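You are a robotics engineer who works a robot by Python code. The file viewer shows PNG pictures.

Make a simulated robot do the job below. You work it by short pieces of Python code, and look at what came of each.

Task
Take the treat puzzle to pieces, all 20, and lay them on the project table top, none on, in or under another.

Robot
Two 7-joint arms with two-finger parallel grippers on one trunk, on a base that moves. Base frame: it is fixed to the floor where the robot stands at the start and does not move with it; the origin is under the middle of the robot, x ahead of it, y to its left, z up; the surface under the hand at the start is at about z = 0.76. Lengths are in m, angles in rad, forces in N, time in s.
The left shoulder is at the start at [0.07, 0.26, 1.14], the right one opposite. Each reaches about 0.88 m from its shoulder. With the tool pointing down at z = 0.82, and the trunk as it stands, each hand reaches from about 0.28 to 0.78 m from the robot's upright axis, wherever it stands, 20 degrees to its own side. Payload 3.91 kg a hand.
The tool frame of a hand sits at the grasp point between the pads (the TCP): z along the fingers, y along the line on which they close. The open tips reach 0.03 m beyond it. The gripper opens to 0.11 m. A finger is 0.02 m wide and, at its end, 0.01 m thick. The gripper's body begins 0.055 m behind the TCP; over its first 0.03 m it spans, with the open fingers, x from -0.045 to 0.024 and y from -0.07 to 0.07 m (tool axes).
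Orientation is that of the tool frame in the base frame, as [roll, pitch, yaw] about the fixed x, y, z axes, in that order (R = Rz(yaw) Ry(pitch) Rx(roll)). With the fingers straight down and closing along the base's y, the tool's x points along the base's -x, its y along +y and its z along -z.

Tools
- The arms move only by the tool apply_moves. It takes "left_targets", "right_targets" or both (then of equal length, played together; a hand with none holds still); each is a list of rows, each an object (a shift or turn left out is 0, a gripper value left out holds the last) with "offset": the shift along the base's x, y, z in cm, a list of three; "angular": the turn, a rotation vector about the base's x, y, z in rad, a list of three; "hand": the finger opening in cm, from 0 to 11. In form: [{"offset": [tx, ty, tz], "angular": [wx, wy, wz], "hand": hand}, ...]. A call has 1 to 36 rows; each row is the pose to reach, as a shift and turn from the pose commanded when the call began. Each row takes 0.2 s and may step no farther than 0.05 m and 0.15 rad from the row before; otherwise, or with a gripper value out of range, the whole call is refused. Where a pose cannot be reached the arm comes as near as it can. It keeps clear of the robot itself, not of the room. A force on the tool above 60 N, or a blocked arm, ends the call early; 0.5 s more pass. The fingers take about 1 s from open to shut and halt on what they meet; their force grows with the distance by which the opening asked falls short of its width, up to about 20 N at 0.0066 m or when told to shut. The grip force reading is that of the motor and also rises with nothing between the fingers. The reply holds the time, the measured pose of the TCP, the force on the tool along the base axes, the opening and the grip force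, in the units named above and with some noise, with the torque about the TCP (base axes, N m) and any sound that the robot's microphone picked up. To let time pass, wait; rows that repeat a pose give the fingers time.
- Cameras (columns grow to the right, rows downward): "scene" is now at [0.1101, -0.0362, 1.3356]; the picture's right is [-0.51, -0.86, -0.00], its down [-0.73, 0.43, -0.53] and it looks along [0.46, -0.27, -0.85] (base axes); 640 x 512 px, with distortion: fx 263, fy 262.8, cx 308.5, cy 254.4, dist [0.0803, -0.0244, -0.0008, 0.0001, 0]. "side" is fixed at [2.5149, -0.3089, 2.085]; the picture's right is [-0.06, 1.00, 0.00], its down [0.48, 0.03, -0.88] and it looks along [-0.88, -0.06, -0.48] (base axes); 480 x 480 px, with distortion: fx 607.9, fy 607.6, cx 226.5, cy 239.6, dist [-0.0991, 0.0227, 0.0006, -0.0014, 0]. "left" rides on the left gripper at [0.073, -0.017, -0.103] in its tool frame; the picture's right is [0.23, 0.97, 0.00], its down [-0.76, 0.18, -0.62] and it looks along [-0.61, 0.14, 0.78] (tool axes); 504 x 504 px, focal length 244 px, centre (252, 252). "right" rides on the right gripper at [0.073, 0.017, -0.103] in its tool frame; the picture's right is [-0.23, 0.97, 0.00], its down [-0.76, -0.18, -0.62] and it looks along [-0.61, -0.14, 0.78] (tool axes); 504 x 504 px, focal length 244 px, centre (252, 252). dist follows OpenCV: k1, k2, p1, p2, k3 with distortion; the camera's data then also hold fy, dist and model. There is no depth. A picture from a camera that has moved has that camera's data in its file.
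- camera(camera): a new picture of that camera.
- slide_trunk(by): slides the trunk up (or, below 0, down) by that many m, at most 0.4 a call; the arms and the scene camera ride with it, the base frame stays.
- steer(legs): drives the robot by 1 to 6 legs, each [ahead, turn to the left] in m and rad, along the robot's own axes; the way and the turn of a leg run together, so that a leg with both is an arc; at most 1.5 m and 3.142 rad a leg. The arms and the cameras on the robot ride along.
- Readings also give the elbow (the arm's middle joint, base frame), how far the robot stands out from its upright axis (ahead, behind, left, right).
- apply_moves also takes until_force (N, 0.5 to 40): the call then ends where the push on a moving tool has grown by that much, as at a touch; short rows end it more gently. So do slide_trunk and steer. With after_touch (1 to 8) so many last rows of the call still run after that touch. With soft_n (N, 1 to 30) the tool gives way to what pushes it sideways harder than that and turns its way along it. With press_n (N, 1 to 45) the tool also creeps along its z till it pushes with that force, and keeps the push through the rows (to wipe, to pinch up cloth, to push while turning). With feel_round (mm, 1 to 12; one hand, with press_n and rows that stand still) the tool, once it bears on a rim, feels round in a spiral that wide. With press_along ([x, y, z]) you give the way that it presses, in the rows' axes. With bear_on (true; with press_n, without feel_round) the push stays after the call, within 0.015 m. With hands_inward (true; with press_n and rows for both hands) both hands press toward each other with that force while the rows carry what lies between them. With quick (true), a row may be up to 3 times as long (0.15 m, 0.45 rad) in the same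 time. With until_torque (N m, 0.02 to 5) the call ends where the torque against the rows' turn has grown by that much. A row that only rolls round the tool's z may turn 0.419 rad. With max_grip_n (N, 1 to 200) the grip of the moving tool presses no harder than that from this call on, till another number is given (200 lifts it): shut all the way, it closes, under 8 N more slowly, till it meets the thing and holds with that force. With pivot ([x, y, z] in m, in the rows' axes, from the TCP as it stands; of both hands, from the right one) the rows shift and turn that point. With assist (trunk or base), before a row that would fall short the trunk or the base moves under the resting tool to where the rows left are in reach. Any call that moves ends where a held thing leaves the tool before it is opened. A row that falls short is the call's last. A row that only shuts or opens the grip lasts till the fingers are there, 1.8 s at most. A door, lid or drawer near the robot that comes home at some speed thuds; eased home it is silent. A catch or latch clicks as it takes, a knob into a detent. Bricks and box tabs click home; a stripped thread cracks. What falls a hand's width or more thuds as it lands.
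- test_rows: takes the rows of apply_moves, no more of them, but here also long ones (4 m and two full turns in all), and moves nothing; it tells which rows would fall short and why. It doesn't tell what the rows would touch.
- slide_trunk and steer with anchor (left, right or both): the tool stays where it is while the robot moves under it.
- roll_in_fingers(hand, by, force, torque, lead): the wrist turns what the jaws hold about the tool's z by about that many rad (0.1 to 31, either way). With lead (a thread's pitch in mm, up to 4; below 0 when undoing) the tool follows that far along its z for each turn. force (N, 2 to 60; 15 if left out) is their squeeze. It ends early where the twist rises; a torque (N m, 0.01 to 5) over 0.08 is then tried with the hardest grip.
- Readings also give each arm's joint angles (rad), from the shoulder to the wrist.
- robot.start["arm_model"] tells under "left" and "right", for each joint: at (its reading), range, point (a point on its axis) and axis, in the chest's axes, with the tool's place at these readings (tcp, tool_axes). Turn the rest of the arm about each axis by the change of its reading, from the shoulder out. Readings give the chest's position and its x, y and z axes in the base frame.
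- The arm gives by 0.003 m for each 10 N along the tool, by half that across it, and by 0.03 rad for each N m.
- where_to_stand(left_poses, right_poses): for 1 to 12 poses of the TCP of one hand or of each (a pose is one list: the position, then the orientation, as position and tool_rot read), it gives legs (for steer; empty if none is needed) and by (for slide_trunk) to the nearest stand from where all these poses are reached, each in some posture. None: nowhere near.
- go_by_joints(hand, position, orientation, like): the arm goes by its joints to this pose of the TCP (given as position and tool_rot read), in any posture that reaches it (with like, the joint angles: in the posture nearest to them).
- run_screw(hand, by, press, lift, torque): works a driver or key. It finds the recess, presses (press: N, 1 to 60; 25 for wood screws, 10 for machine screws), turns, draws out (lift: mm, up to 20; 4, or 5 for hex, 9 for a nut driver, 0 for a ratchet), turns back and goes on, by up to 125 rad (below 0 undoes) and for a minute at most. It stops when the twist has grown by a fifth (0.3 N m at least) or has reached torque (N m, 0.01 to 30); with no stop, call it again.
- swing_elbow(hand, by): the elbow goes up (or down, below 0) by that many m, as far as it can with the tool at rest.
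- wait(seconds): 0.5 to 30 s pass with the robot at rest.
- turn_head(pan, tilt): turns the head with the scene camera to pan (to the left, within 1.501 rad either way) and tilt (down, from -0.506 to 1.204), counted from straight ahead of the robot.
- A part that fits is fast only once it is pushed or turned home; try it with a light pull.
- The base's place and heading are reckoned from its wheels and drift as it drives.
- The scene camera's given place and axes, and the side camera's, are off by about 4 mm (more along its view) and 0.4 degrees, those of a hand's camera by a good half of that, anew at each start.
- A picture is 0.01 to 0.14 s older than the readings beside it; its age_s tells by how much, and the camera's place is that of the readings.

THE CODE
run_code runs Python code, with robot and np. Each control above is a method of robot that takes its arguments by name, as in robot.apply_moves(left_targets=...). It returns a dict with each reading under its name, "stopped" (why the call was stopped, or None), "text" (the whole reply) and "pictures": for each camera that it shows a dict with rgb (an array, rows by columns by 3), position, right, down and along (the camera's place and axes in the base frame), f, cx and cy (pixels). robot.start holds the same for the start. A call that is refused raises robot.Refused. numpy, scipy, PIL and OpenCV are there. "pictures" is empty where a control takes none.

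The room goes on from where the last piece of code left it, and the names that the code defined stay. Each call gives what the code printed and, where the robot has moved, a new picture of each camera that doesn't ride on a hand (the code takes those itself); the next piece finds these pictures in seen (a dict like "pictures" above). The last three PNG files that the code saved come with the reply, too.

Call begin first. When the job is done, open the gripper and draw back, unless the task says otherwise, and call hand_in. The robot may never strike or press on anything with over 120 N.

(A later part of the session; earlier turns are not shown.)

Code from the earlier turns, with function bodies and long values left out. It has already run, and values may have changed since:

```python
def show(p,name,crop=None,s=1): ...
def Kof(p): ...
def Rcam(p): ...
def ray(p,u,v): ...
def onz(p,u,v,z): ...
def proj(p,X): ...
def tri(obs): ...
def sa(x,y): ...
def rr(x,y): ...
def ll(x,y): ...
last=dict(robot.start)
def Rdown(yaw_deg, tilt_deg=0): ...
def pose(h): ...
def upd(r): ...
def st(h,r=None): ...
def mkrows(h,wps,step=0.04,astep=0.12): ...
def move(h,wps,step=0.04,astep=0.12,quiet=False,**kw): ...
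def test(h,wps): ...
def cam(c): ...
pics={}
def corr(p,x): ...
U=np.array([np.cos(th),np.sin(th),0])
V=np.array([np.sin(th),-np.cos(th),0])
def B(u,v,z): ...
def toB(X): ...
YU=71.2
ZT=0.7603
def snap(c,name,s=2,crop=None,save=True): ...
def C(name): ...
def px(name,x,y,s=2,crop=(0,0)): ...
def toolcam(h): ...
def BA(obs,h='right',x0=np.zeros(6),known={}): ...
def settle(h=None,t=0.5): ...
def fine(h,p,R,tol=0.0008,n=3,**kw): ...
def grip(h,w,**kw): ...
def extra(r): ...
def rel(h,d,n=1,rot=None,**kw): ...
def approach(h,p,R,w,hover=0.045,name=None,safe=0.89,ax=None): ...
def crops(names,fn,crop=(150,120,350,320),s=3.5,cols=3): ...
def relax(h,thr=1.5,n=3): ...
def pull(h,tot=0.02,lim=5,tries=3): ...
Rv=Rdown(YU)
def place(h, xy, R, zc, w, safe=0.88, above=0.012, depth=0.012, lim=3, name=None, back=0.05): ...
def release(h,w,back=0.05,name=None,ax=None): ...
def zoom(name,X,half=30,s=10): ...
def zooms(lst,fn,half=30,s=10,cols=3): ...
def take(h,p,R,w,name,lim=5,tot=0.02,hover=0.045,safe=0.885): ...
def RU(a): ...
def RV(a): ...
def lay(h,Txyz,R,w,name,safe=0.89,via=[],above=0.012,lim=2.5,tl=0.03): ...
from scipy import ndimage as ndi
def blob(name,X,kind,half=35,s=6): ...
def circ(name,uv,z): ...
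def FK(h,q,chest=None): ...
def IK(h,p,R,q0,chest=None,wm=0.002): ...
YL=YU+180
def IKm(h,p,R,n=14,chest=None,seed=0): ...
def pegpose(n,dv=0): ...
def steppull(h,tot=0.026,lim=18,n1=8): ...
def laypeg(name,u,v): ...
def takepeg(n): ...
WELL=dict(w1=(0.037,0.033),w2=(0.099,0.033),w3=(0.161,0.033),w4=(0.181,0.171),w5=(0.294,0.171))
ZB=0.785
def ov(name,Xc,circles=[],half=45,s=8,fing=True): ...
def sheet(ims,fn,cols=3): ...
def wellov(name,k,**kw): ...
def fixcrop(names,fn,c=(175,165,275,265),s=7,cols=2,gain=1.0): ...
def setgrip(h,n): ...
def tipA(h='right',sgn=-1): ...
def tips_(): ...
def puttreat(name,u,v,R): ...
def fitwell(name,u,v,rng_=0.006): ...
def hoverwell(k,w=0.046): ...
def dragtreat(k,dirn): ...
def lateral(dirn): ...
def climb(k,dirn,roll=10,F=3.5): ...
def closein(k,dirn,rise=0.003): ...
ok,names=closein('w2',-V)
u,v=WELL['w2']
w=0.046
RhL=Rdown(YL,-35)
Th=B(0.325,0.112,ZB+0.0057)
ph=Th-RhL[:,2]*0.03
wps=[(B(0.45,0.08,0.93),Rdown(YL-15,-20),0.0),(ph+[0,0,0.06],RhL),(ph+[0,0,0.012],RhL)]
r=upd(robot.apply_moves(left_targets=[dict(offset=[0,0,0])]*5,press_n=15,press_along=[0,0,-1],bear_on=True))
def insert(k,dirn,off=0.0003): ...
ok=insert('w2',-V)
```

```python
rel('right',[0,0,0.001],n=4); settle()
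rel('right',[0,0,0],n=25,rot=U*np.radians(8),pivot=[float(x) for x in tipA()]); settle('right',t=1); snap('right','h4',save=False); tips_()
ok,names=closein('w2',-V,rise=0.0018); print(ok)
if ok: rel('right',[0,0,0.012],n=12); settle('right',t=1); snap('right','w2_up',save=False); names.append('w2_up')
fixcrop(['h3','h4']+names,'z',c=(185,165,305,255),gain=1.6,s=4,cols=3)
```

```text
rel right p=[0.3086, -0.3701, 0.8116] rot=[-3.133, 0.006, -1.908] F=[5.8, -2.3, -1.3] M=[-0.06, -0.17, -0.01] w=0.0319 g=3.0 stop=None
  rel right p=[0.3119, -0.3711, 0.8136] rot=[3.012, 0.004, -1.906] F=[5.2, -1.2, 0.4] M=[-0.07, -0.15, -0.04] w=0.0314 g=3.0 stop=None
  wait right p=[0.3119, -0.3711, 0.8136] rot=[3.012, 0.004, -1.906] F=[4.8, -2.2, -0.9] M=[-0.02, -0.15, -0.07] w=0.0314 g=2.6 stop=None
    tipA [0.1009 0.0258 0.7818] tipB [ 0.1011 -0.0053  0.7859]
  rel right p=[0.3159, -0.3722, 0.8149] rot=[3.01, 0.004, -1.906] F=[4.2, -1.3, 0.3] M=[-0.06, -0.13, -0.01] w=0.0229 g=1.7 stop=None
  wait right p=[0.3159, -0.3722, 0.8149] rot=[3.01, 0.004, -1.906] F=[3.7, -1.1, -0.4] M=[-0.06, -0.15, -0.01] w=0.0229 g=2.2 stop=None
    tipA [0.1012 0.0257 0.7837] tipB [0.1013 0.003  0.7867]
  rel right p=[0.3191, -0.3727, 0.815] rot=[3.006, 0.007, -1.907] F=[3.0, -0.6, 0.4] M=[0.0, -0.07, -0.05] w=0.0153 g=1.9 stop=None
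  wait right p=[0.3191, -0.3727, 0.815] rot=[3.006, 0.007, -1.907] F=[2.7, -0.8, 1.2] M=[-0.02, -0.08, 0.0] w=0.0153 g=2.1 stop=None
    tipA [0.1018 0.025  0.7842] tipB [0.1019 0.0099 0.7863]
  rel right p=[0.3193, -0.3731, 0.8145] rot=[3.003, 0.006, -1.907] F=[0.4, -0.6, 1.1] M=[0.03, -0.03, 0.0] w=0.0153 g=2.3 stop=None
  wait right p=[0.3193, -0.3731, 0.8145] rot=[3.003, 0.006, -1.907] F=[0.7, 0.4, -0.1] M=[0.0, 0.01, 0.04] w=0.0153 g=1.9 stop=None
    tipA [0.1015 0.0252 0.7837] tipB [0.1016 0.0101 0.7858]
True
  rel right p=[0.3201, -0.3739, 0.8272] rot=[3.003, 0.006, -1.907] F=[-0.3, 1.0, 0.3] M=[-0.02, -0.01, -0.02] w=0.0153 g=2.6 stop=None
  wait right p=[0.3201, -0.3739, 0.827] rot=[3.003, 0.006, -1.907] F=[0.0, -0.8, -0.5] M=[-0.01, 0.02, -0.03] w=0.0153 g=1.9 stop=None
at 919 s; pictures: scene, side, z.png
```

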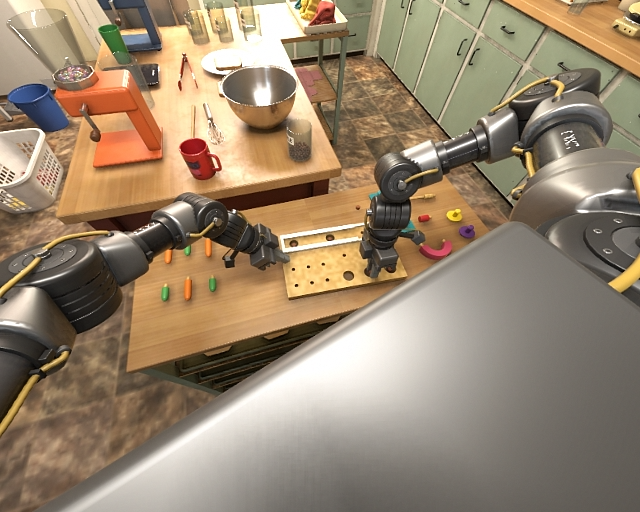

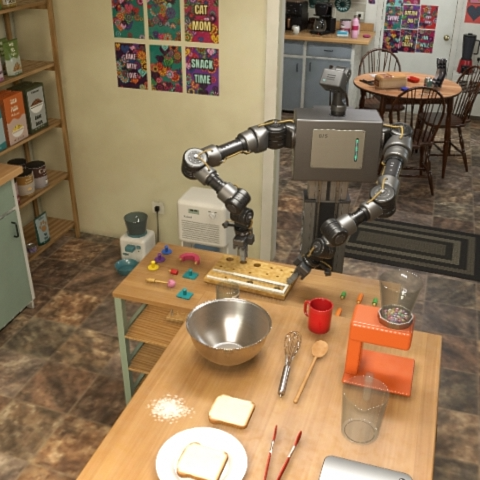

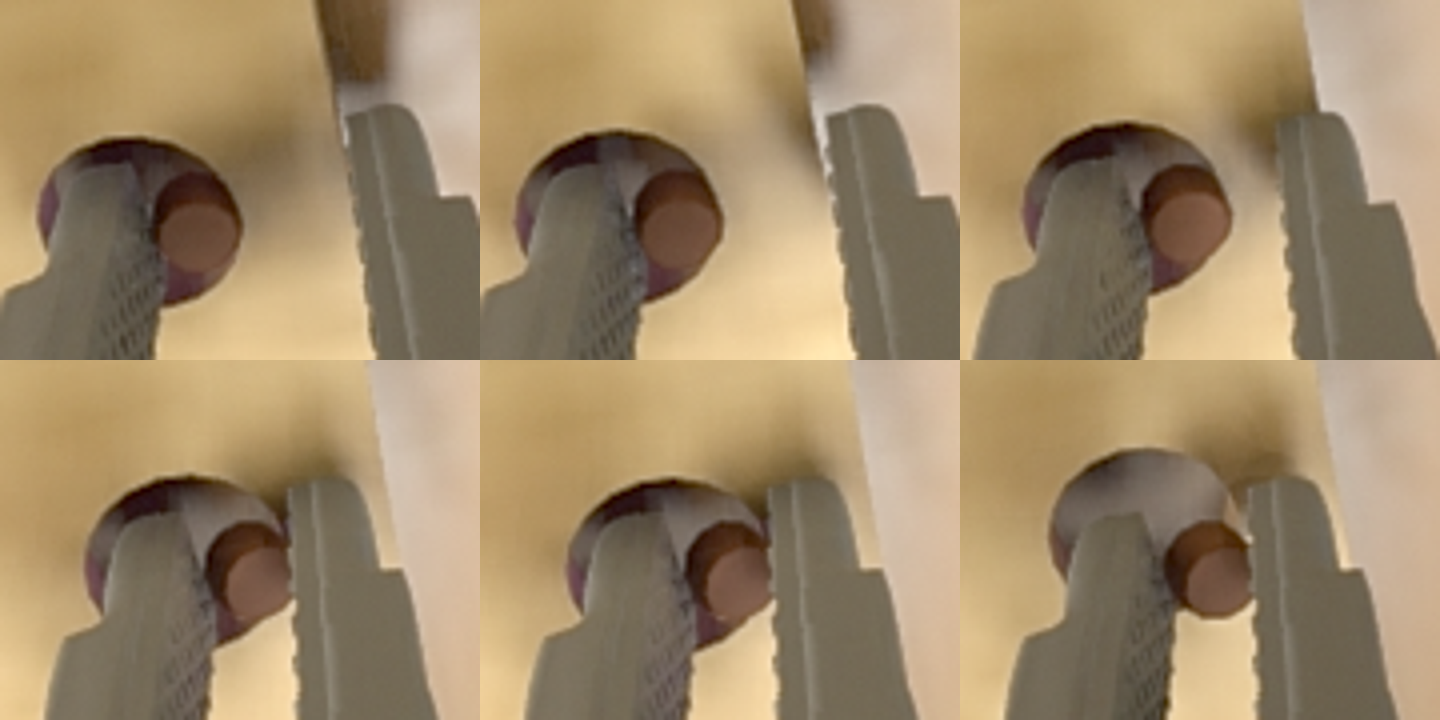

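```python
def puttreat(name,u,v,R):
    q,Rq=pose('right'); pp=B(u,v,ZT+0.003)-R[:,2]*0.03
    wps=[(np.r_[q[:2],0.85],Rq),(np.r_[pp[:2],0.85],R),(pp+[0,0,0.008],R)]
    t=test('right',wps+[(pp,R)]); print(t)
    if 'every row' not in t: raise RuntimeError(t)
    move('right',wps,step=0.015,astep=0.08); settle()
    r=move('right',[(pp-[0,0,0.007],R)],step=0.0008,until_force=1.8,quiet=True); settle('right'); print('dz',pose('right')[0][2]-pp[2])
    snap('right',name+'_d',save=False)
    if not r['stopped']: raise RuntimeError('no touch')
    rel('right',[0,0,0.0008]); grip('right',0.023); settle(t=1); snap('right',name+'_r',save=False)
    rel('right',[0,0,0.04],n=6); settle(); snap('right',name+'_b',save=False)
    fixcrop([name+'_d',name+'_r',name+'_b'],'zp',c=(195,140,305,255),gain=1.2,s=4,cols=3)
puttreat('t2',0.11,0.28,RU(12)@Rv)
WELL['w1']=(0.038,0.029)
hoverwell('w1',w=0.049); ok=dragtreat('w1',-V); print(ok)
sheet([wellov('w1'+n,'w1',s=4) for n in('_h','_h2','_d','_i')],'z',cols=4)
def climb(k):
    grip('right',0.0,max_grip_n=3.5); settle('right',t=1.5); snap('right',k+'_0',save=False)
    for i in range(3):
        rel('right',[0,0,0.0038],n=8); settle('right',t=1); snap('right',f'{k}_{i+1}',save=False); tips_()
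    return [f'{k}_{i}' for i in range(4)]
if ok:
    names=climb('w1'); fixcrop(names,'z2',c=(185,165,305,255),gain=1.6,s=4,cols=2)
```

```text
every row is in reach
right p=[0.571, -0.4504, 0.7995] rot=[2.933, -0.005, -1.898] F=[0.1, 0.7, -0.1] M=[0.06, -0.02, 0.01] w=0.0153 g=2.5 stop=None
right p=[0.5721, -0.45, 0.7927] rot=[2.933, -0.005, -1.898] F=[-0.3, 0.4, 1.9] M=[0.02, 0.0, 0.03] w=0.0152 g=1.5 stop=stopped in row 10 (right hand): the force on the tool changed by as much as was asked; the commanded pose now lies on the row's line, as far along as the tool got
  wait right p=[0.5721, -0.45, 0.7927] rot=[2.935, -0.005, -1.898] F=[-0.4, -0.4, -0.6] M=[0.02, 0.01, 0.0] w=0.0153 g=2.1 stop=None
dz 5.557197798577995e-05
  rel right p=[0.5727, -0.4508, 0.7931] rot=[2.935, -0.005, -1.898] F=[-0.6, 0.5, -0.1] M=[0.01, -0.01, -0.02] w=0.0153 g=2.2 stop=None
  grip right p=[0.572, -0.4506, 0.7938] rot=[2.928, 0.007, -1.9] F=[-0.6, 0.1, -0.3] M=[0.0, 0.0, -0.03] w=0.0227 g=0.1 stop=None
  rel right p=[0.573, -0.4503, 0.8335] rot=[2.928, 0.006, -1.9] F=[0.3, -0.3, 0.3] M=[-0.01, 0.01, -0.02] w=0.0232 g=0.0 stop=None
right p=[0.2797, -0.4249, 0.8437] rot=[-3.141, -0.005, -1.898] F=[0.4, 0.3, -0.1] M=[-0.01, 0.01, -0.02] w=0.0491 g=0.0 stop=None
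well (np.float64(0.041100000000000005), np.float64(0.029100000000000008))
corr [ 0.0014  0.0017 -0.0269]
  rel right p=[0.2812, -0.4252, 0.8192] rot=[-3.141, -0.005, -1.898] F=[0.3, 0.7, 0.8] M=[0.01, 0.04, 0.0] w=0.0491 g=0.1 stop=None
  rel right p=[0.2804, -0.4244, 0.8099] rot=[-3.141, -0.005, -1.898] F=[-0.2, -0.7, -0.4] M=[0.02, 0.03, -0.01] w=0.0491 g=0.0 stop=stopped in row 14 (right hand): the force on the tool changed by as much as was asked; the commanded pose now lies on the row's line, as far along as the tool got
  wait right p=[0.2805, -0.4244, 0.81] rot=[-3.141, -0.005, -1.898] F=[-0.2, 0.7, -0.9] M=[0.0, 0.03, 0.02] w=0.0491 g=0.0 stop=None
tip z 0.7800149297306345
  rel right p=[0.2744, -0.4222, 0.8092] rot=[-3.139, -0.005, -1.898] F=[1.1, -0.5, 1.9] M=[-0.01, -0.08, -0.01] w=0.0492 g=0.6 stop=None
  rel right p=[0.2744, -0.4206, 0.8132] rot=[-3.141, -0.005, -1.898] F=[0.6, -0.4, -0.4] M=[-0.01, 0.0, 0.01] w=0.0491 g=0.1 stop=None
  rel right p=[0.2843, -0.4256, 0.811] rot=[-3.141, -0.005, -1.898] F=[0.1, -0.4, -0.3] M=[-0.01, 0.04, -0.01] w=0.0491 g=0.1 stop=None
  rel right p=[0.2837, -0.4245, 0.7996] rot=[-3.139, -0.005, -1.898] F=[-0.1, -0.7, 1.3] M=[-0.03, -0.06, -0.01] w=0.0491 g=0.1 stop=stopped in row 17 (right hand): the force on the tool changed by as much as was asked; the commanded pose now lies on the row's line, as far along as the tool got
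  wait right p=[0.2837, -0.4245, 0.7996] rot=[-3.139, -0.005, -1.898] F=[-0.3, -0.8, 2.0] M=[-0.02, -0.03, 0.01] w=0.0491 g=0.1 stop=None
tip z 0.7696641246043956
True
  grip right p=[0.2864, -0.4271, 0.8007] rot=[-3.134, 0.0, -1.9] F=[5.5, -1.2, 0.2] M=[-0.04, -0.16, 0.05] w=0.0319 g=2.6 stop=None
  wait right p=[0.2864, -0.4272, 0.8007] rot=[-3.132, 0.0, -1.9] F=[5.7, -1.5, -0.5] M=[-0.07, -0.14, 0.01] w=0.0319 g=3.2 stop=None
  rel right p=[0.2871, -0.4267, 0.8027] rot=[-3.134, 0.0, -1.9] F=[5.3, -1.9, -0.9] M=[-0.04, -0.11, 0.01] w=0.0316 g=2.7 stop=None
  wait right p=[0.2871, -0.4265, 0.8029] rot=[-3.134, 0.0, -1.9] F=[5.3, -1.9, -1.8] M=[-0.03, -0.1, 0.01] w=0.0316 g=2.9 stop=None
    tipA [0.0404 0.0246 0.773 ] tipB [ 0.0404 -0.007   0.7728]
  rel right p=[0.2877, -0.4271, 0.8064] rot=[-3.134, 0.0, -1.9] F=[5.5, -3.0, -2.2] M=[-0.05, -0.14, 0.01] w=0.0318 g=3.7 stop=None
  wait right p=[0.2876, -0.4271, 0.8066] rot=[-3.134, 0.0, -1.9] F=[6.7, -1.5, -2.0] M=[-0.07, -0.14, 0.0] w=0.0317 g=2.8 stop=None
    tipA [0.04   0.0253 0.7767] tipB [ 0.04   -0.0064  0.7765]
  rel right p=[0.2865, -0.4269, 0.8113] rot=[-3.134, 0.0, -1.902] F=[6.0, -1.5, -0.5] M=[-0.04, -0.14, -0.01] w=0.0317 g=3.2 stop=None
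  wait right p=[0.2864, -0.4269, 0.8114] rot=[-3.134, 0.0, -1.902] F=[5.3, -1.6, -0.7] M=[-0.03, -0.13, 0.0] w=0.0317 g=3.1 stop=None
    tipA [0.0398 0.0241 0.7815] tipB [ 0.0398 -0.0076  0.7813]
at 974 s; pictures: scene, side, zp.png, z.png, z2.png
```

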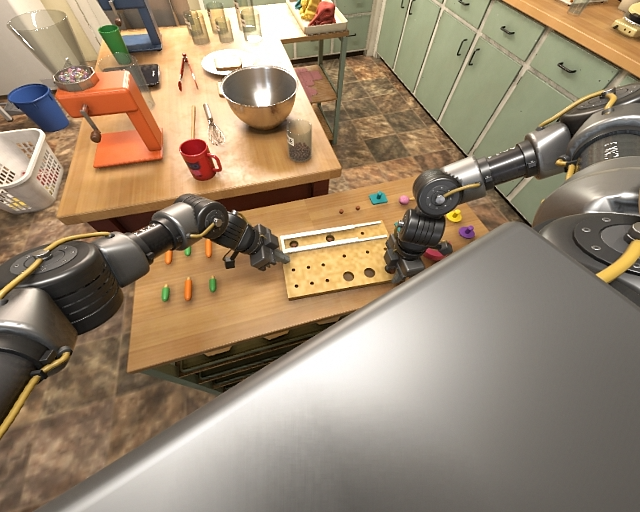

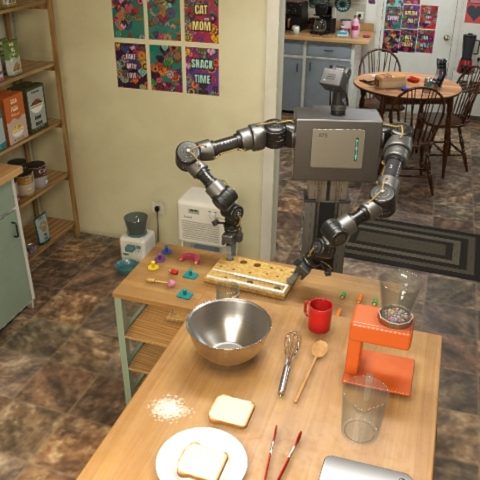

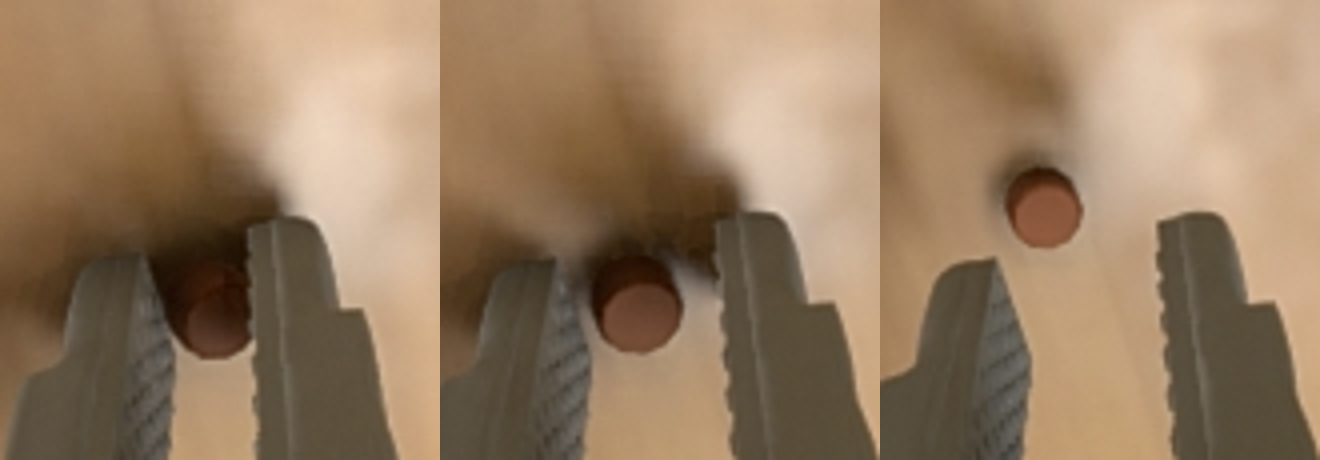

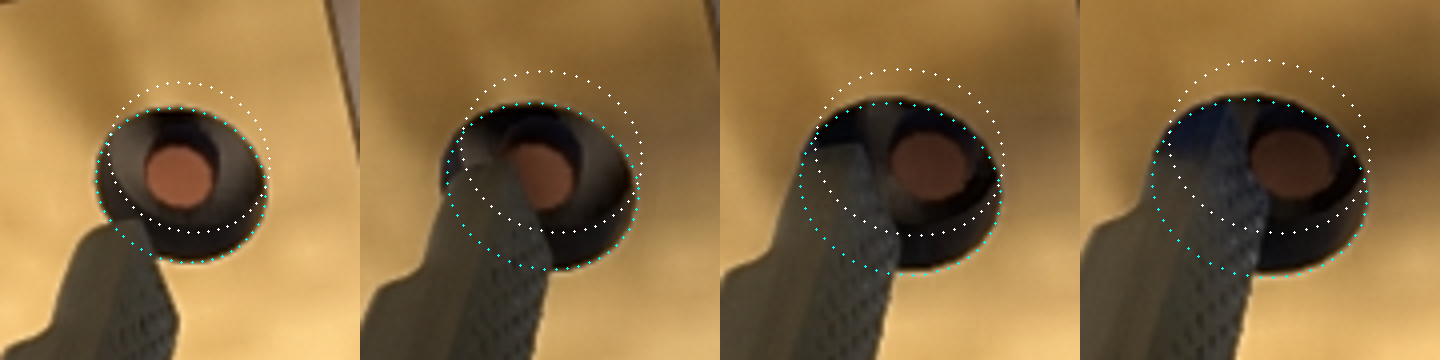

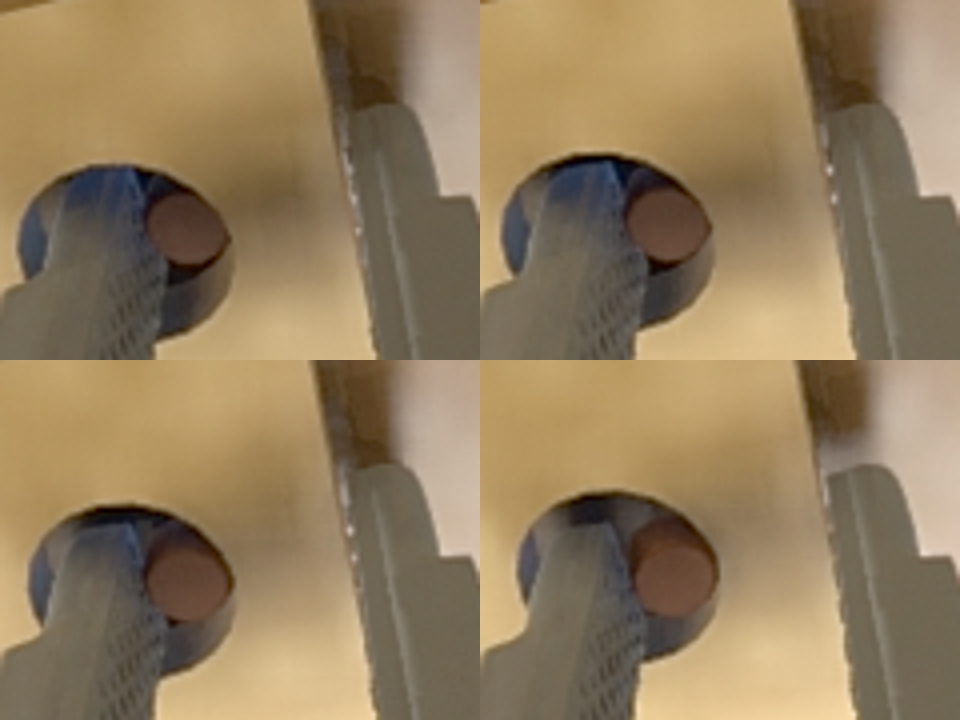

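```python
rel('right',[0,0,0.0004],n=2); settle()
rel('right',[0,0,0],n=25,rot=U*np.radians(8),pivot=[float(x) for x in tipA()]); settle('right',t=1); snap('right','w1_4',save=False); tips_()
ok,names=closein('w1',-V,rise=0.0018); print(ok)
if ok: rel('right',[0,0,0.012],n=12); settle('right',t=1); snap('right','w1_up',save=False); names.append('w1_up')
fixcrop(['w1_4']+names,'z',c=(185,165,305,255),gain=1.6,s=4,cols=3)
if ok and last['right_grip_width']>0.011: puttreat('t1',0.17,0.28,RU(12)@Rv)
```

```text
rel right p=[0.2862, -0.4268, 0.8114] rot=[-3.134, 0.0, -1.902] F=[5.8, -2.5, -0.6] M=[-0.07, -0.11, -0.02] w=0.0317 g=2.8 stop=None
  rel right p=[0.2905, -0.4277, 0.8144] rot=[3.017, -0.002, -1.893] F=[4.8, -2.3, -1.0] M=[-0.07, -0.16, 0.04] w=0.0307 g=2.5 stop=None
  wait right p=[0.2905, -0.4277, 0.8145] rot=[3.017, -0.002, -1.893] F=[5.1, -2.3, -0.1] M=[-0.04, -0.14, 0.0] w=0.0307 g=2.5 stop=None
    tipA [0.0404 0.0236 0.7828] tipB [ 0.0402 -0.0068  0.7866]
  rel right p=[0.2946, -0.4288, 0.8148] rot=[3.009, -0.005, -1.897] F=[4.3, -1.4, -0.5] M=[-0.1, -0.13, 0.01] w=0.0216 g=2.0 stop=None
  wait right p=[0.2945, -0.4289, 0.8148] rot=[3.009, -0.006, -1.899] F=[3.8, -1.1, -0.7] M=[-0.05, -0.17, 0.06] w=0.0216 g=1.9 stop=None
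    tipA [0.0403 0.0231 0.7836] tipB [0.0404 0.0016 0.7865]
  rel right p=[0.2975, -0.4301, 0.8138] rot=[3.005, -0.007, -1.902] F=[2.9, 0.0, 0.5] M=[-0.04, -0.06, -0.02] w=0.0149 g=2.0 stop=None
  wait right p=[0.2975, -0.4301, 0.8138] rot=[3.004, -0.005, -1.899] F=[3.5, -2.0, 0.0] M=[-0.05, -0.07, 0.0] w=0.0149 g=2.6 stop=None
    tipA [0.0402 0.0228 0.7831] tipB [0.0402 0.008  0.7851]
  rel right p=[0.2976, -0.4302, 0.8141] rot=[3.004, -0.005, -1.899] F=[1.6, 0.6, 0.8] M=[0.02, -0.07, 0.03] w=0.0149 g=2.7 stop=None
  wait right p=[0.2973, -0.43, 0.8151] rot=[3.004, -0.005, -1.899] F=[-0.4, 0.4, -1.2] M=[0.0, -0.01, 0.0] w=0.0149 g=2.3 stop=None
    tipA [0.0402 0.0226 0.7844] tipB [0.0402 0.0078 0.7864]
True
  rel right p=[0.2972, -0.4293, 0.8256] rot=[3.004, -0.007, -1.898] F=[-0.5, 0.6, 0.0] M=[0.01, 0.01, -0.02] w=0.0149 g=3.0 stop=None
  wait right p=[0.2973, -0.4293, 0.8255] rot=[3.004, -0.004, -1.899] F=[0.1, -1.4, 0.5] M=[0.01, 0.03, 0.01] w=0.0149 g=2.5 stop=None
every row is in reach
right p=[0.5912, -0.3937, 0.8012] rot=[2.939, 0.0, -1.89] F=[-0.1, 0.3, -0.2] M=[0.02, -0.01, -0.01] w=0.0149 g=2.3 stop=None
right p=[0.5942, -0.3943, 0.7936] rot=[2.931, 0.002, -1.899] F=[0.0, -0.1, 0.2] M=[0.01, 0.02, -0.02] w=0.0149 g=2.8 stop=stopped in row 13 (right hand): the force on the tool changed by as much as was asked; the commanded pose now lies on the row's line, as far along as the tool got
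  wait right p=[0.5942, -0.3943, 0.7936] rot=[2.931, 0.002, -1.899] F=[-0.1, 0.3, 1.2] M=[-0.04, 0.01, -0.03] w=0.0149 g=2.9 stop=None
dz 0.0009555719779857919
  rel right p=[0.5929, -0.3932, 0.7938] rot=[2.931, 0.002, -1.899] F=[0.3, 0.9, 0.7] M=[-0.02, 0.0, -0.01] w=0.0149 g=2.2 stop=None
  grip right p=[0.5926, -0.3934, 0.7938] rot=[2.933, 0.001, -1.899] F=[0.0, 0.2, 1.0] M=[0.04, -0.01, 0.0] w=0.0228 g=0.1 stop=None
  rel right p=[0.5927, -0.3942, 0.8322] rot=[2.933, 0.001, -1.899] F=[0.8, -0.2, 0.6] M=[0.0, 0.0, 0.0] w=0.0226 g=0.1 stop=None
at 1024 s; pictures: scene, side, z.png, zp.png
```

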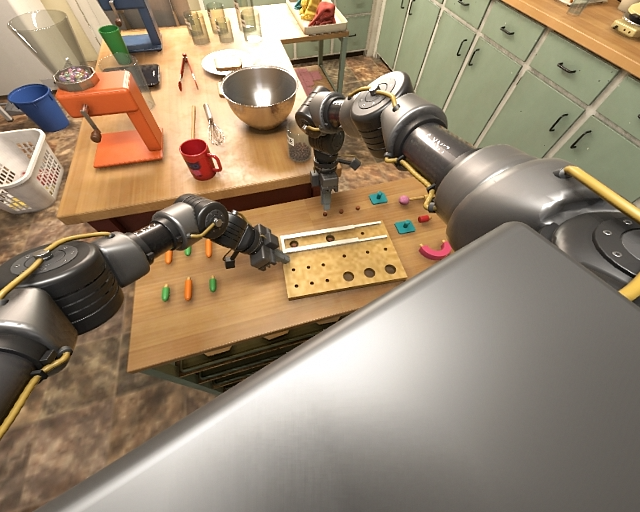

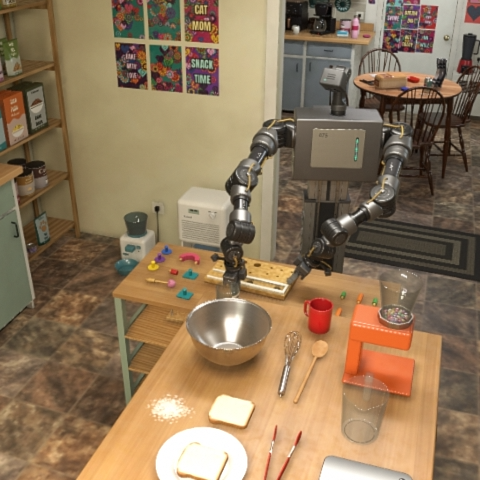

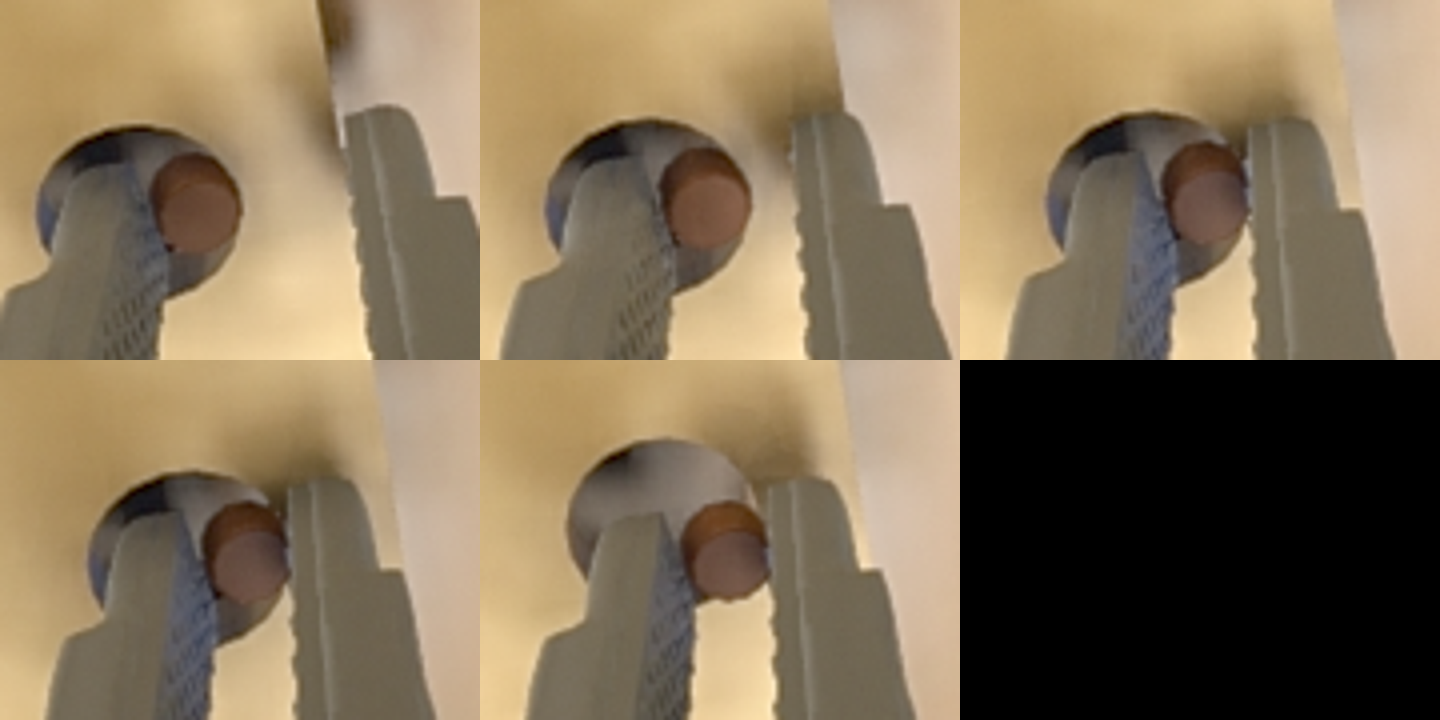

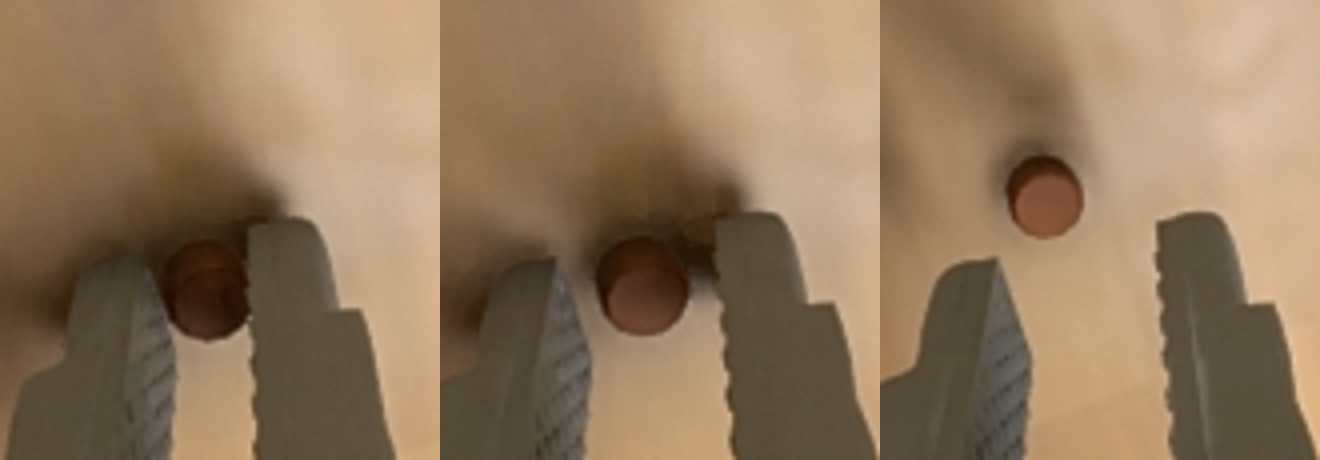

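```python
Ru=Rdown(YU+90)
def Rroll(a): return RV(-a)@Ru
WELL['w4']=(0.183,0.167); WELL['w5']=(0.296,0.169)
def tcp_for(tipApos,R,w): return tipApos-R@np.array([0,-w/2,0.03])
rel('left',[0,0,0.03],n=3)
RhL=Rdown(YL+10,-42)
Th=B(0.327,0.012,ZB+0.0067); ph=Th-RhL[:,2]*0.03
wps=[(ph+[0,0,0.03],RhL),(ph+[0,0,0.01],RhL)]
print(test('left',wps+[(ph,RhL)]))
move('left',wps,step=0.02); settle(); snap('left','hold',s=1)
r=move('left',[(ph-[0,0,0.008],RhL)],step=0.0015,until_force=3); print(pose('left')[0]-ph)
r=upd(robot.apply_moves(left_targets=[dict(offset=[0,0,0])]*5,press_n=15,press_along=[0,0,-1],bear_on=True)); print(st('left')); extra(r)
rel('right',[0,0,0.05],n=3)
for k in('w4','w5'):
    u,v=WELL[k]
    wps=[(tcp_for(B(u,v,0.86),Rroll(4),0.11),Rroll(4)),(tcp_for(B(u,v,0.77),Rroll(9),0.11),Rroll(9)),(tcp_for(B(u,v,0.785),Rroll(9),0.01),Rroll(9))]
    print(k,test('right',wps))
```

```text
rel left p=[0.4822, -0.1743, 0.8386] rot=[-3.141, 0.609, 1.238] F=[0.4, -1.0, -0.7] M=[0.01, -0.04, 0.02] w=0.0 g=15.5 stop=None
every row is in reach
left p=[0.3868, -0.1356, 0.8253] rot=[-3.138, 0.732, 1.421] F=[0.5, 0.7, -0.4] M=[-0.01, 0.0, 0.01] w=0.0 g=16.0 stop=None
left p=[0.3845, -0.1357, 0.8147] rot=[-3.138, 0.732, 1.421] F=[-0.1, 0.0, -0.2] M=[0.01, 0.0, -0.01] w=0.0 g=16.1 stop=stopped in row 10 (left hand): the force on the tool changed by as much as was asked; the commanded pose now lies on the row's line, as far along as the tool got
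[-0.0013  0.0008  0.0007]
left p=[0.3846, -0.1355, 0.8145] rot=[3.139, 0.742, 1.419] F=[-1.0, 2.8, 14.1] M=[-0.15, 0.08, -0.04] w=0.0 g=15.9 stop=None
  rel right p=[0.5931, -0.3923, 0.8843] rot=[2.935, 0.002, -1.902] F=[0.6, 0.4, -1.2] M=[0.0, 0.0, 0.02] w=0.0226 g=0.0 stop=None
w4 every row is in reach
w5 every row is in reach
at 1032 s; pictures: scene, side, hold.png
```

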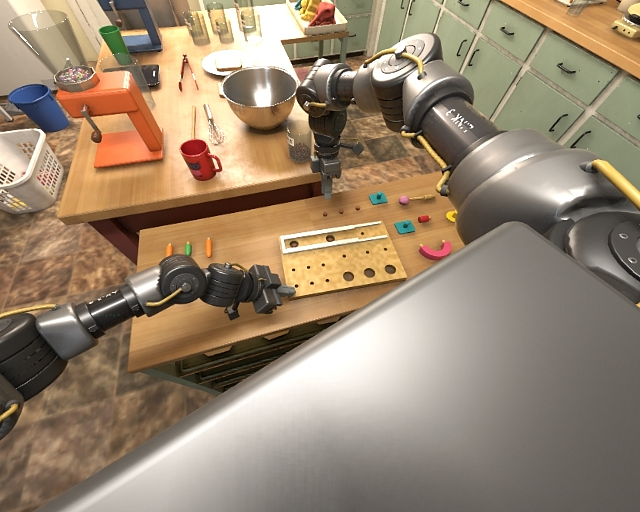

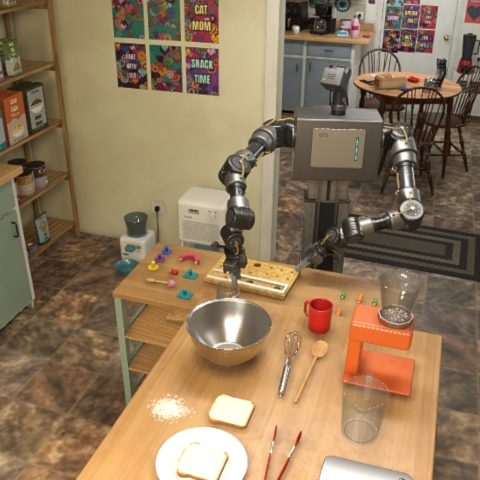

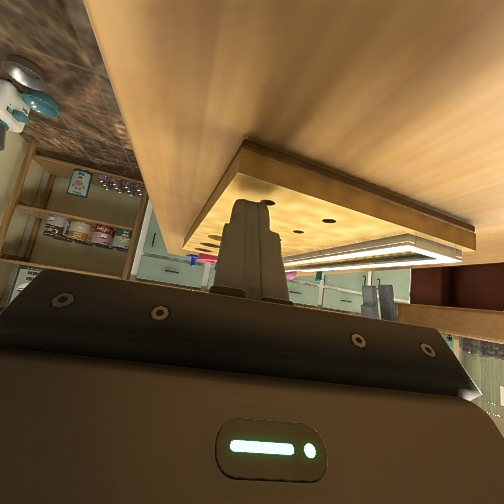

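```python
u,v=WELL['w4']; R4=Rroll(4)
move('right',[(tcp_for(B(u,v-0.02,0.87),R4,0.11),R4,0.11),(tcp_for(B(u-0.003,v-0.025,0.825),R4,0.11),R4)],step=0.025,astep=0.1); settle(t=1); snap('right','w4_h')
WELL['w4']=fitwell('w4_h',u,v,0.008); print(WELL['w4']); print(last['right_joint angles'])
sheet([wellov('w4_h','w4',s=7)],'z')
```

```text
right p=[0.4401, -0.3888, 0.8571] rot=[3.073, 0.002, -0.324] F=[-0.1, -0.2, 0.0] M=[0.0, 0.04, 0.0] w=0.1099 g=0.1 stop=None
(np.float64(0.1782), np.float64(0.17010000000000003))
[1.578, 0.869, -2.155, 1.862, -1.079, -0.171, -0.288]
at 1038 s; pictures: scene, side, w4_h.png, z.png
```

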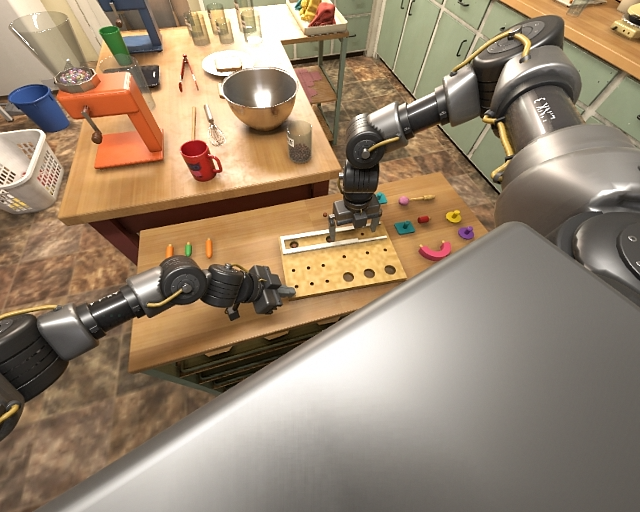

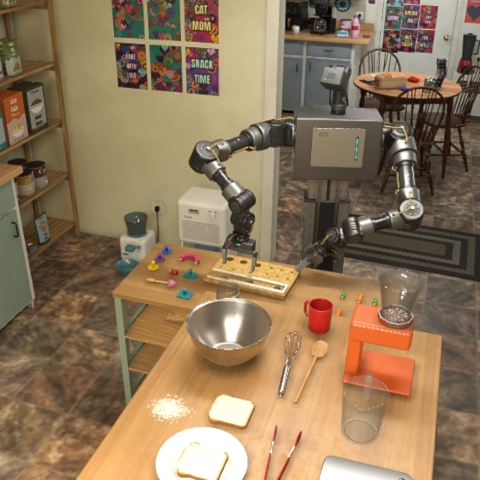

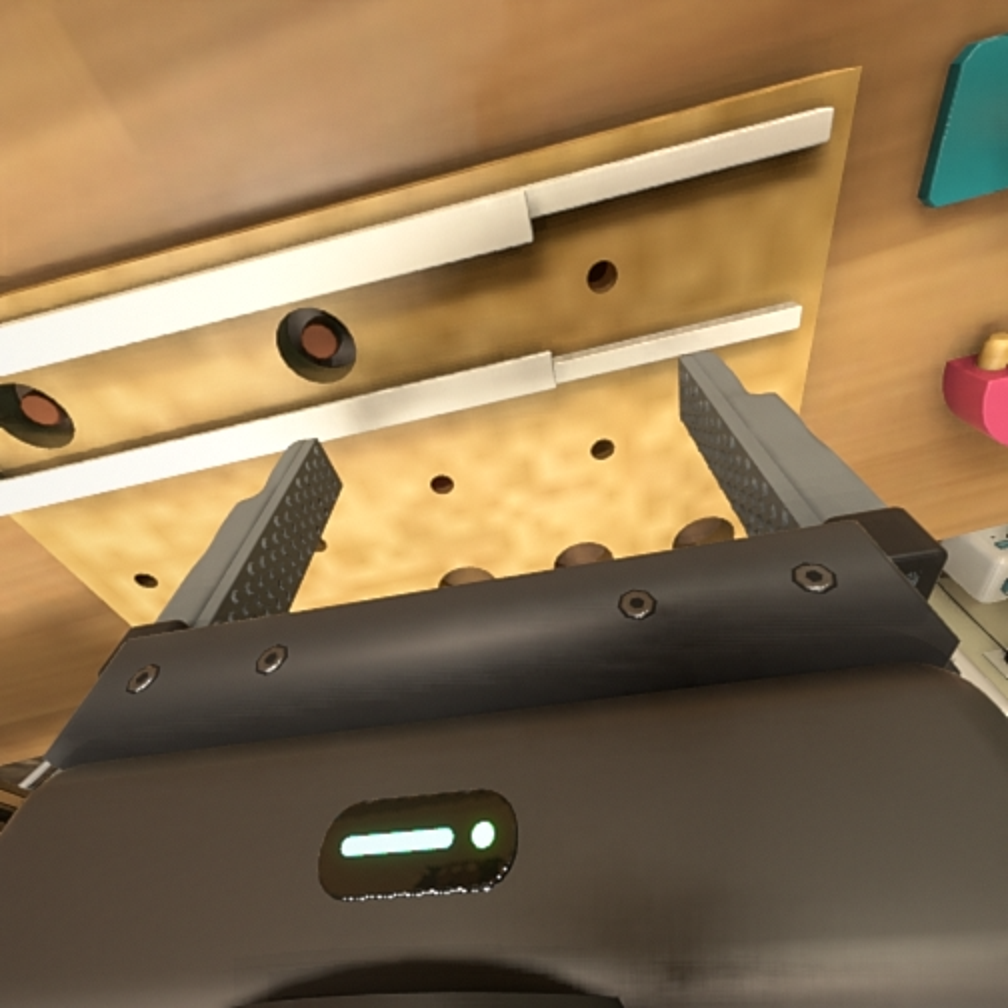

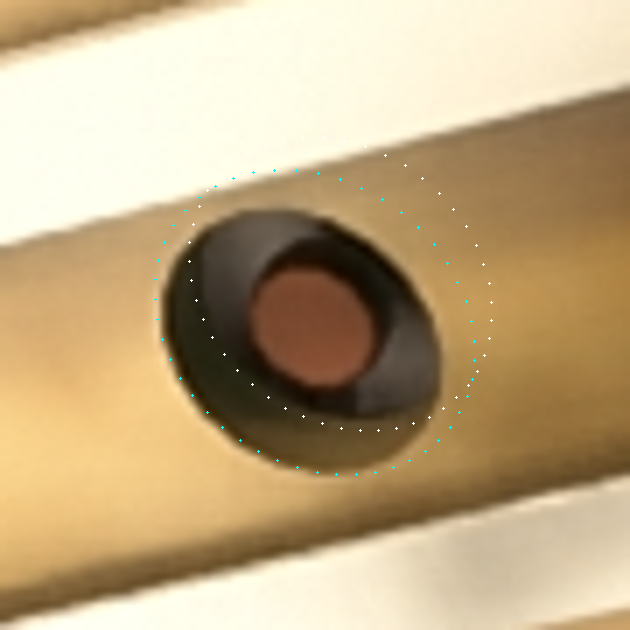

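```python
def fitwellR(name,u,v,rng_=0.006,Rs=np.arange(0.0128,0.0162,0.0002)):
    q=C(name); g=pics[name]['rgb'].astype(float); g=g[...,1]+g[...,0]
    t=np.linspace(0,2*np.pi,48,endpoint=False); ring=np.c_[np.cos(t),np.sin(t),0*t]
    def sc(du,dv,R):
        X=B(u+du,v+dv,ZB); a=proj(q,X+(R+0.0006)*ring); b=proj(q,X+(R-0.0006)*ring)
        d=ndi.map_coordinates(g,a[:,::-1].T,order=1)-ndi.map_coordinates(g,b[:,::-1].T,order=1)
        return np.sqrt(np.clip(d,0,100)).mean()
    best=max((sc(a,b,0.0139),a,b) for a in np.arange(-rng_,rng_+1e-9,0.0005) for b in np.arange(-rng_,rng_+1e-9,0.0005))
    best=max((sc(best[1]+a,best[2]+b,R),best[1]+a,best[2]+b,R) for a in np.arange(-5,6)*1.5e-4 for b in np.arange(-5,6)*1.5e-4 for R in Rs)
    return u+best[1],v+best[2],best[3]
for n in('w4_h',): print(fitwellR(n,0.18,0.168),fitwellR(n,0.294,0.169))
print('v12',fitwellR('v12',0.181,0.171),fitwellR('v12',0.294,0.171))
X=B(0.181,0.171,0.784); print('treat',circ('v12',blob('v12',X,'treat'),0.780))
u,v,Rw=fitwellR('w4_h',0.18,0.168); WELL['w4']=(u,v); RW=dict(w1=.0157,w2=.0157,w3=.0157,w4=0.0139,w5=0.0139)
def wellov(name,k,**kw):
    u,v=WELL[k]; return ov(name,B(u,v,ZB-0.003),[(B(u,v,ZB),RW[k],'cyan'),(B(u,v,ZB-0.015),RW[k],'white')],**kw)
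pa=pose('right')[0]+tipA(); d=B(u-0.004,v,ZB+0.018)-pa
rel('right',d,n=5); settle(t=1); snap('right','w4_h2',save=False); tips_()
sheet([wellov(n,'w4',s=7) for n in('w4_h','w4_h2')],'z')
```

```text
(np.float64(0.1808), np.float64(0.169), np.float64(0.014000000000000004)) (np.float64(0.29375), np.float64(0.17020000000000002), np.float64(0.013400000000000002))
v12 (np.float64(0.1817), np.float64(0.17135000000000003), np.float64(0.013800000000000003)) (np.float64(0.2952), np.float64(0.17085000000000003), np.float64(0.013800000000000003))
treat (array([0.1817, 0.1712]), np.float64(0.012871163085695431), np.float64(0.0002261476098507928))
  rel right p=[0.4673, -0.3997, 0.8372] rot=[3.073, 0.003, -0.324] F=[-0.4, -0.1, 0.9] M=[-0.05, 0.0, -0.01] w=0.1099 g=0.1 stop=None
    tipA [0.1765 0.1703 0.8038] tipB [0.0669 0.1708 0.8113]
at 1040 s; pictures: scene, side, z.png
```

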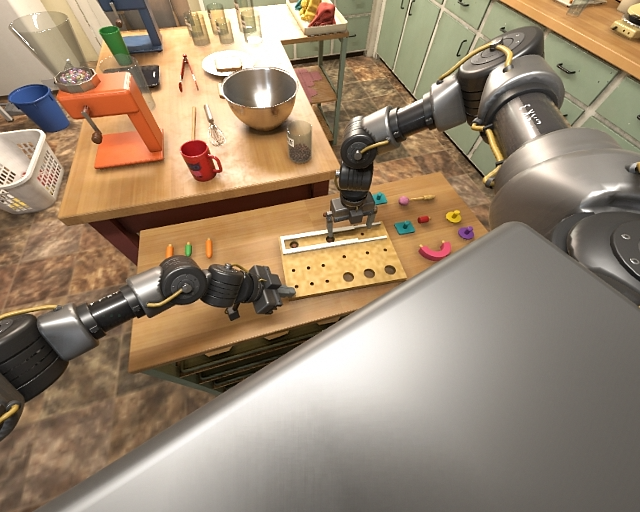

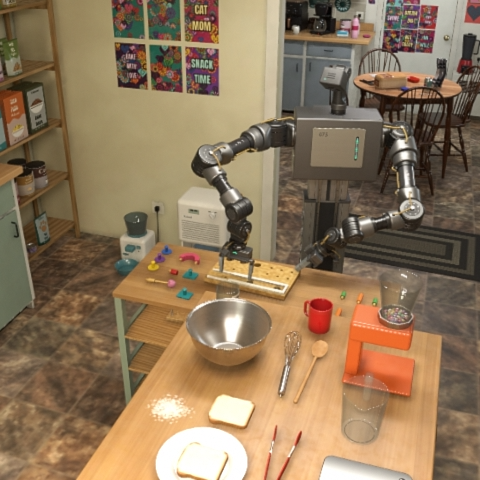

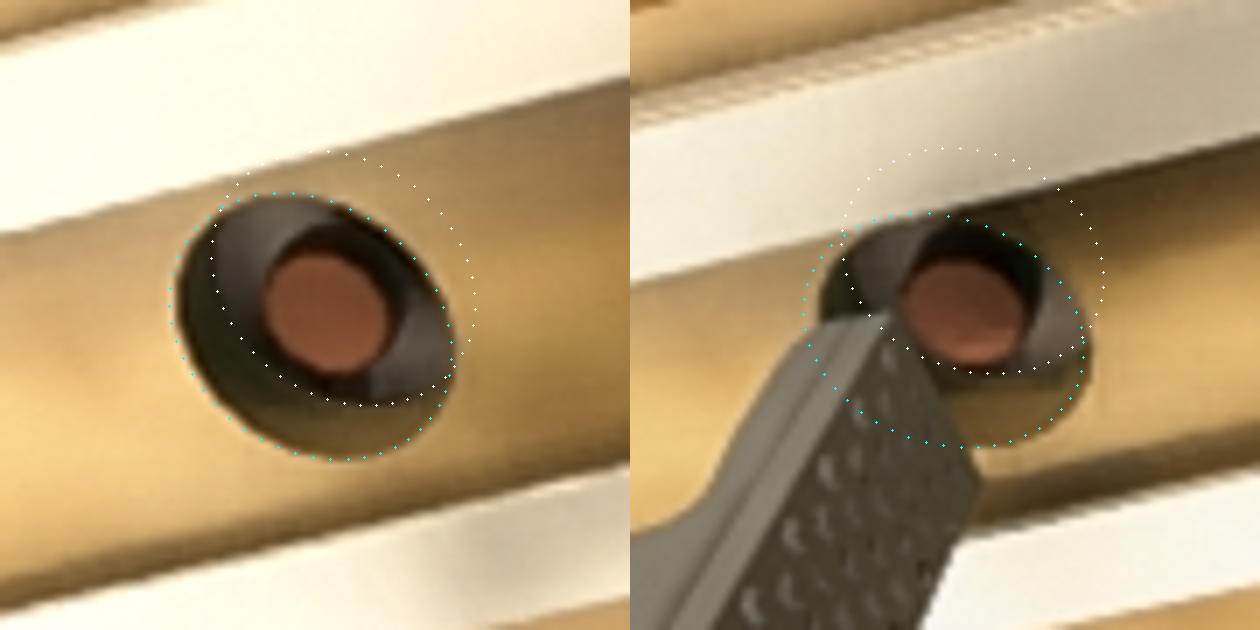

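```python
def tA(): return toB(pose('right')[0]+tipA())
rel('right',-V*0.0008-U*0.0008+[0,0,-0.016],n=6,until_force=2); settle()
r=rel('right',[0,0,-0.011],n=14,until_force=2); settle('right'); tips_()
if r['stopped'] and tA()[2]<0.7825:
    rel('right',[0,0,0.0012]); settle()
    res={}
    for nm,d in (('+v',V),('-v',-V)):
        r=rel('right',d*0.009,n=22,until_force=2); settle(t=1); res[nm]=tA(); print(nm,res[nm],last['right_force'])
    snap('right','w4_p',save=False)
    rel('right',V*(res['+v'][1]-res['-v'][1])/2,n=3); settle()
    r=rel('right',U*0.009,n=22,until_force=2); settle(t=1); res['+u']=tA(); print('+u',res['+u'],last['right_force']); snap('right','w4_p2',save=False)
    sheet([wellov(n,'w4',s=7) for n in('w4_p','w4_p2')],'z')
```

```text
rel right p=[0.4662, -0.3991, 0.8223] rot=[3.073, 0.003, -0.324] F=[-0.4, -0.5, -1.0] M=[0.0, 0.01, 0.01] w=0.1099 g=0.1 stop=None
  rel right p=[0.4667, -0.401, 0.8147] rot=[3.073, 0.005, -0.324] F=[0.3, -0.2, 1.6] M=[0.07, 0.0, 0.04] w=0.1099 g=0.1 stop=stopped in row 11 (right hand): the force on the tool changed by as much as was asked; the commanded pose now lies on the row's line, as far along as the tool got
  wait right p=[0.4667, -0.401, 0.8147] rot=[3.073, 0.005, -0.324] F=[-0.3, -0.2, 1.8] M=[0.04, 0.0, 0.0] w=0.1099 g=0.0 stop=None
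    tipA [0.1752 0.1699 0.781 ] tipB [0.0655 0.1704 0.7885]
  rel right p=[0.4666, -0.4008, 0.8155] rot=[3.07, 0.005, -0.326] F=[0.7, 1.1, 0.5] M=[-0.01, -0.02, -0.01] w=0.1099 g=0.1 stop=None
  rel right p=[0.4674, -0.4005, 0.8156] rot=[3.07, 0.005, -0.324] F=[-0.7, 0.4, 0.2] M=[0.04, 0.0, 0.08] w=0.1097 g=0.0 stop=stopped in row 6 (right hand): the force on the tool changed by as much as was asked; the commanded pose now lies on the row's line, as far along as the tool got
+v [0.1757 0.1704 0.7816] [-1.3, 0.4, 0.3]
  rel right p=[0.4601, -0.399, 0.8154] rot=[3.07, 0.003, -0.326] F=[0.8, 0.2, -0.2] M=[-0.01, -0.02, -0.02] w=0.1097 g=0.1 stop=None
-v [0.1747 0.1632 0.7817] [2.4, -1.7, 0.0]
  rel right p=[0.4615, -0.3983, 0.8157] rot=[3.07, 0.005, -0.326] F=[-1.5, -0.3, 0.6] M=[0.01, -0.01, -0.01] w=0.1098 g=0.1 stop=None
  rel right p=[0.4641, -0.3909, 0.8154] rot=[3.07, 0.005, -0.326] F=[-0.5, -0.2, -0.2] M=[0.01, -0.02, -0.01] w=0.1098 g=0.1 stop=None
+u [0.1837 0.1644 0.7815] [0.1, -0.2, -0.4]
at 1062 s; pictures: scene, side, z.png
```

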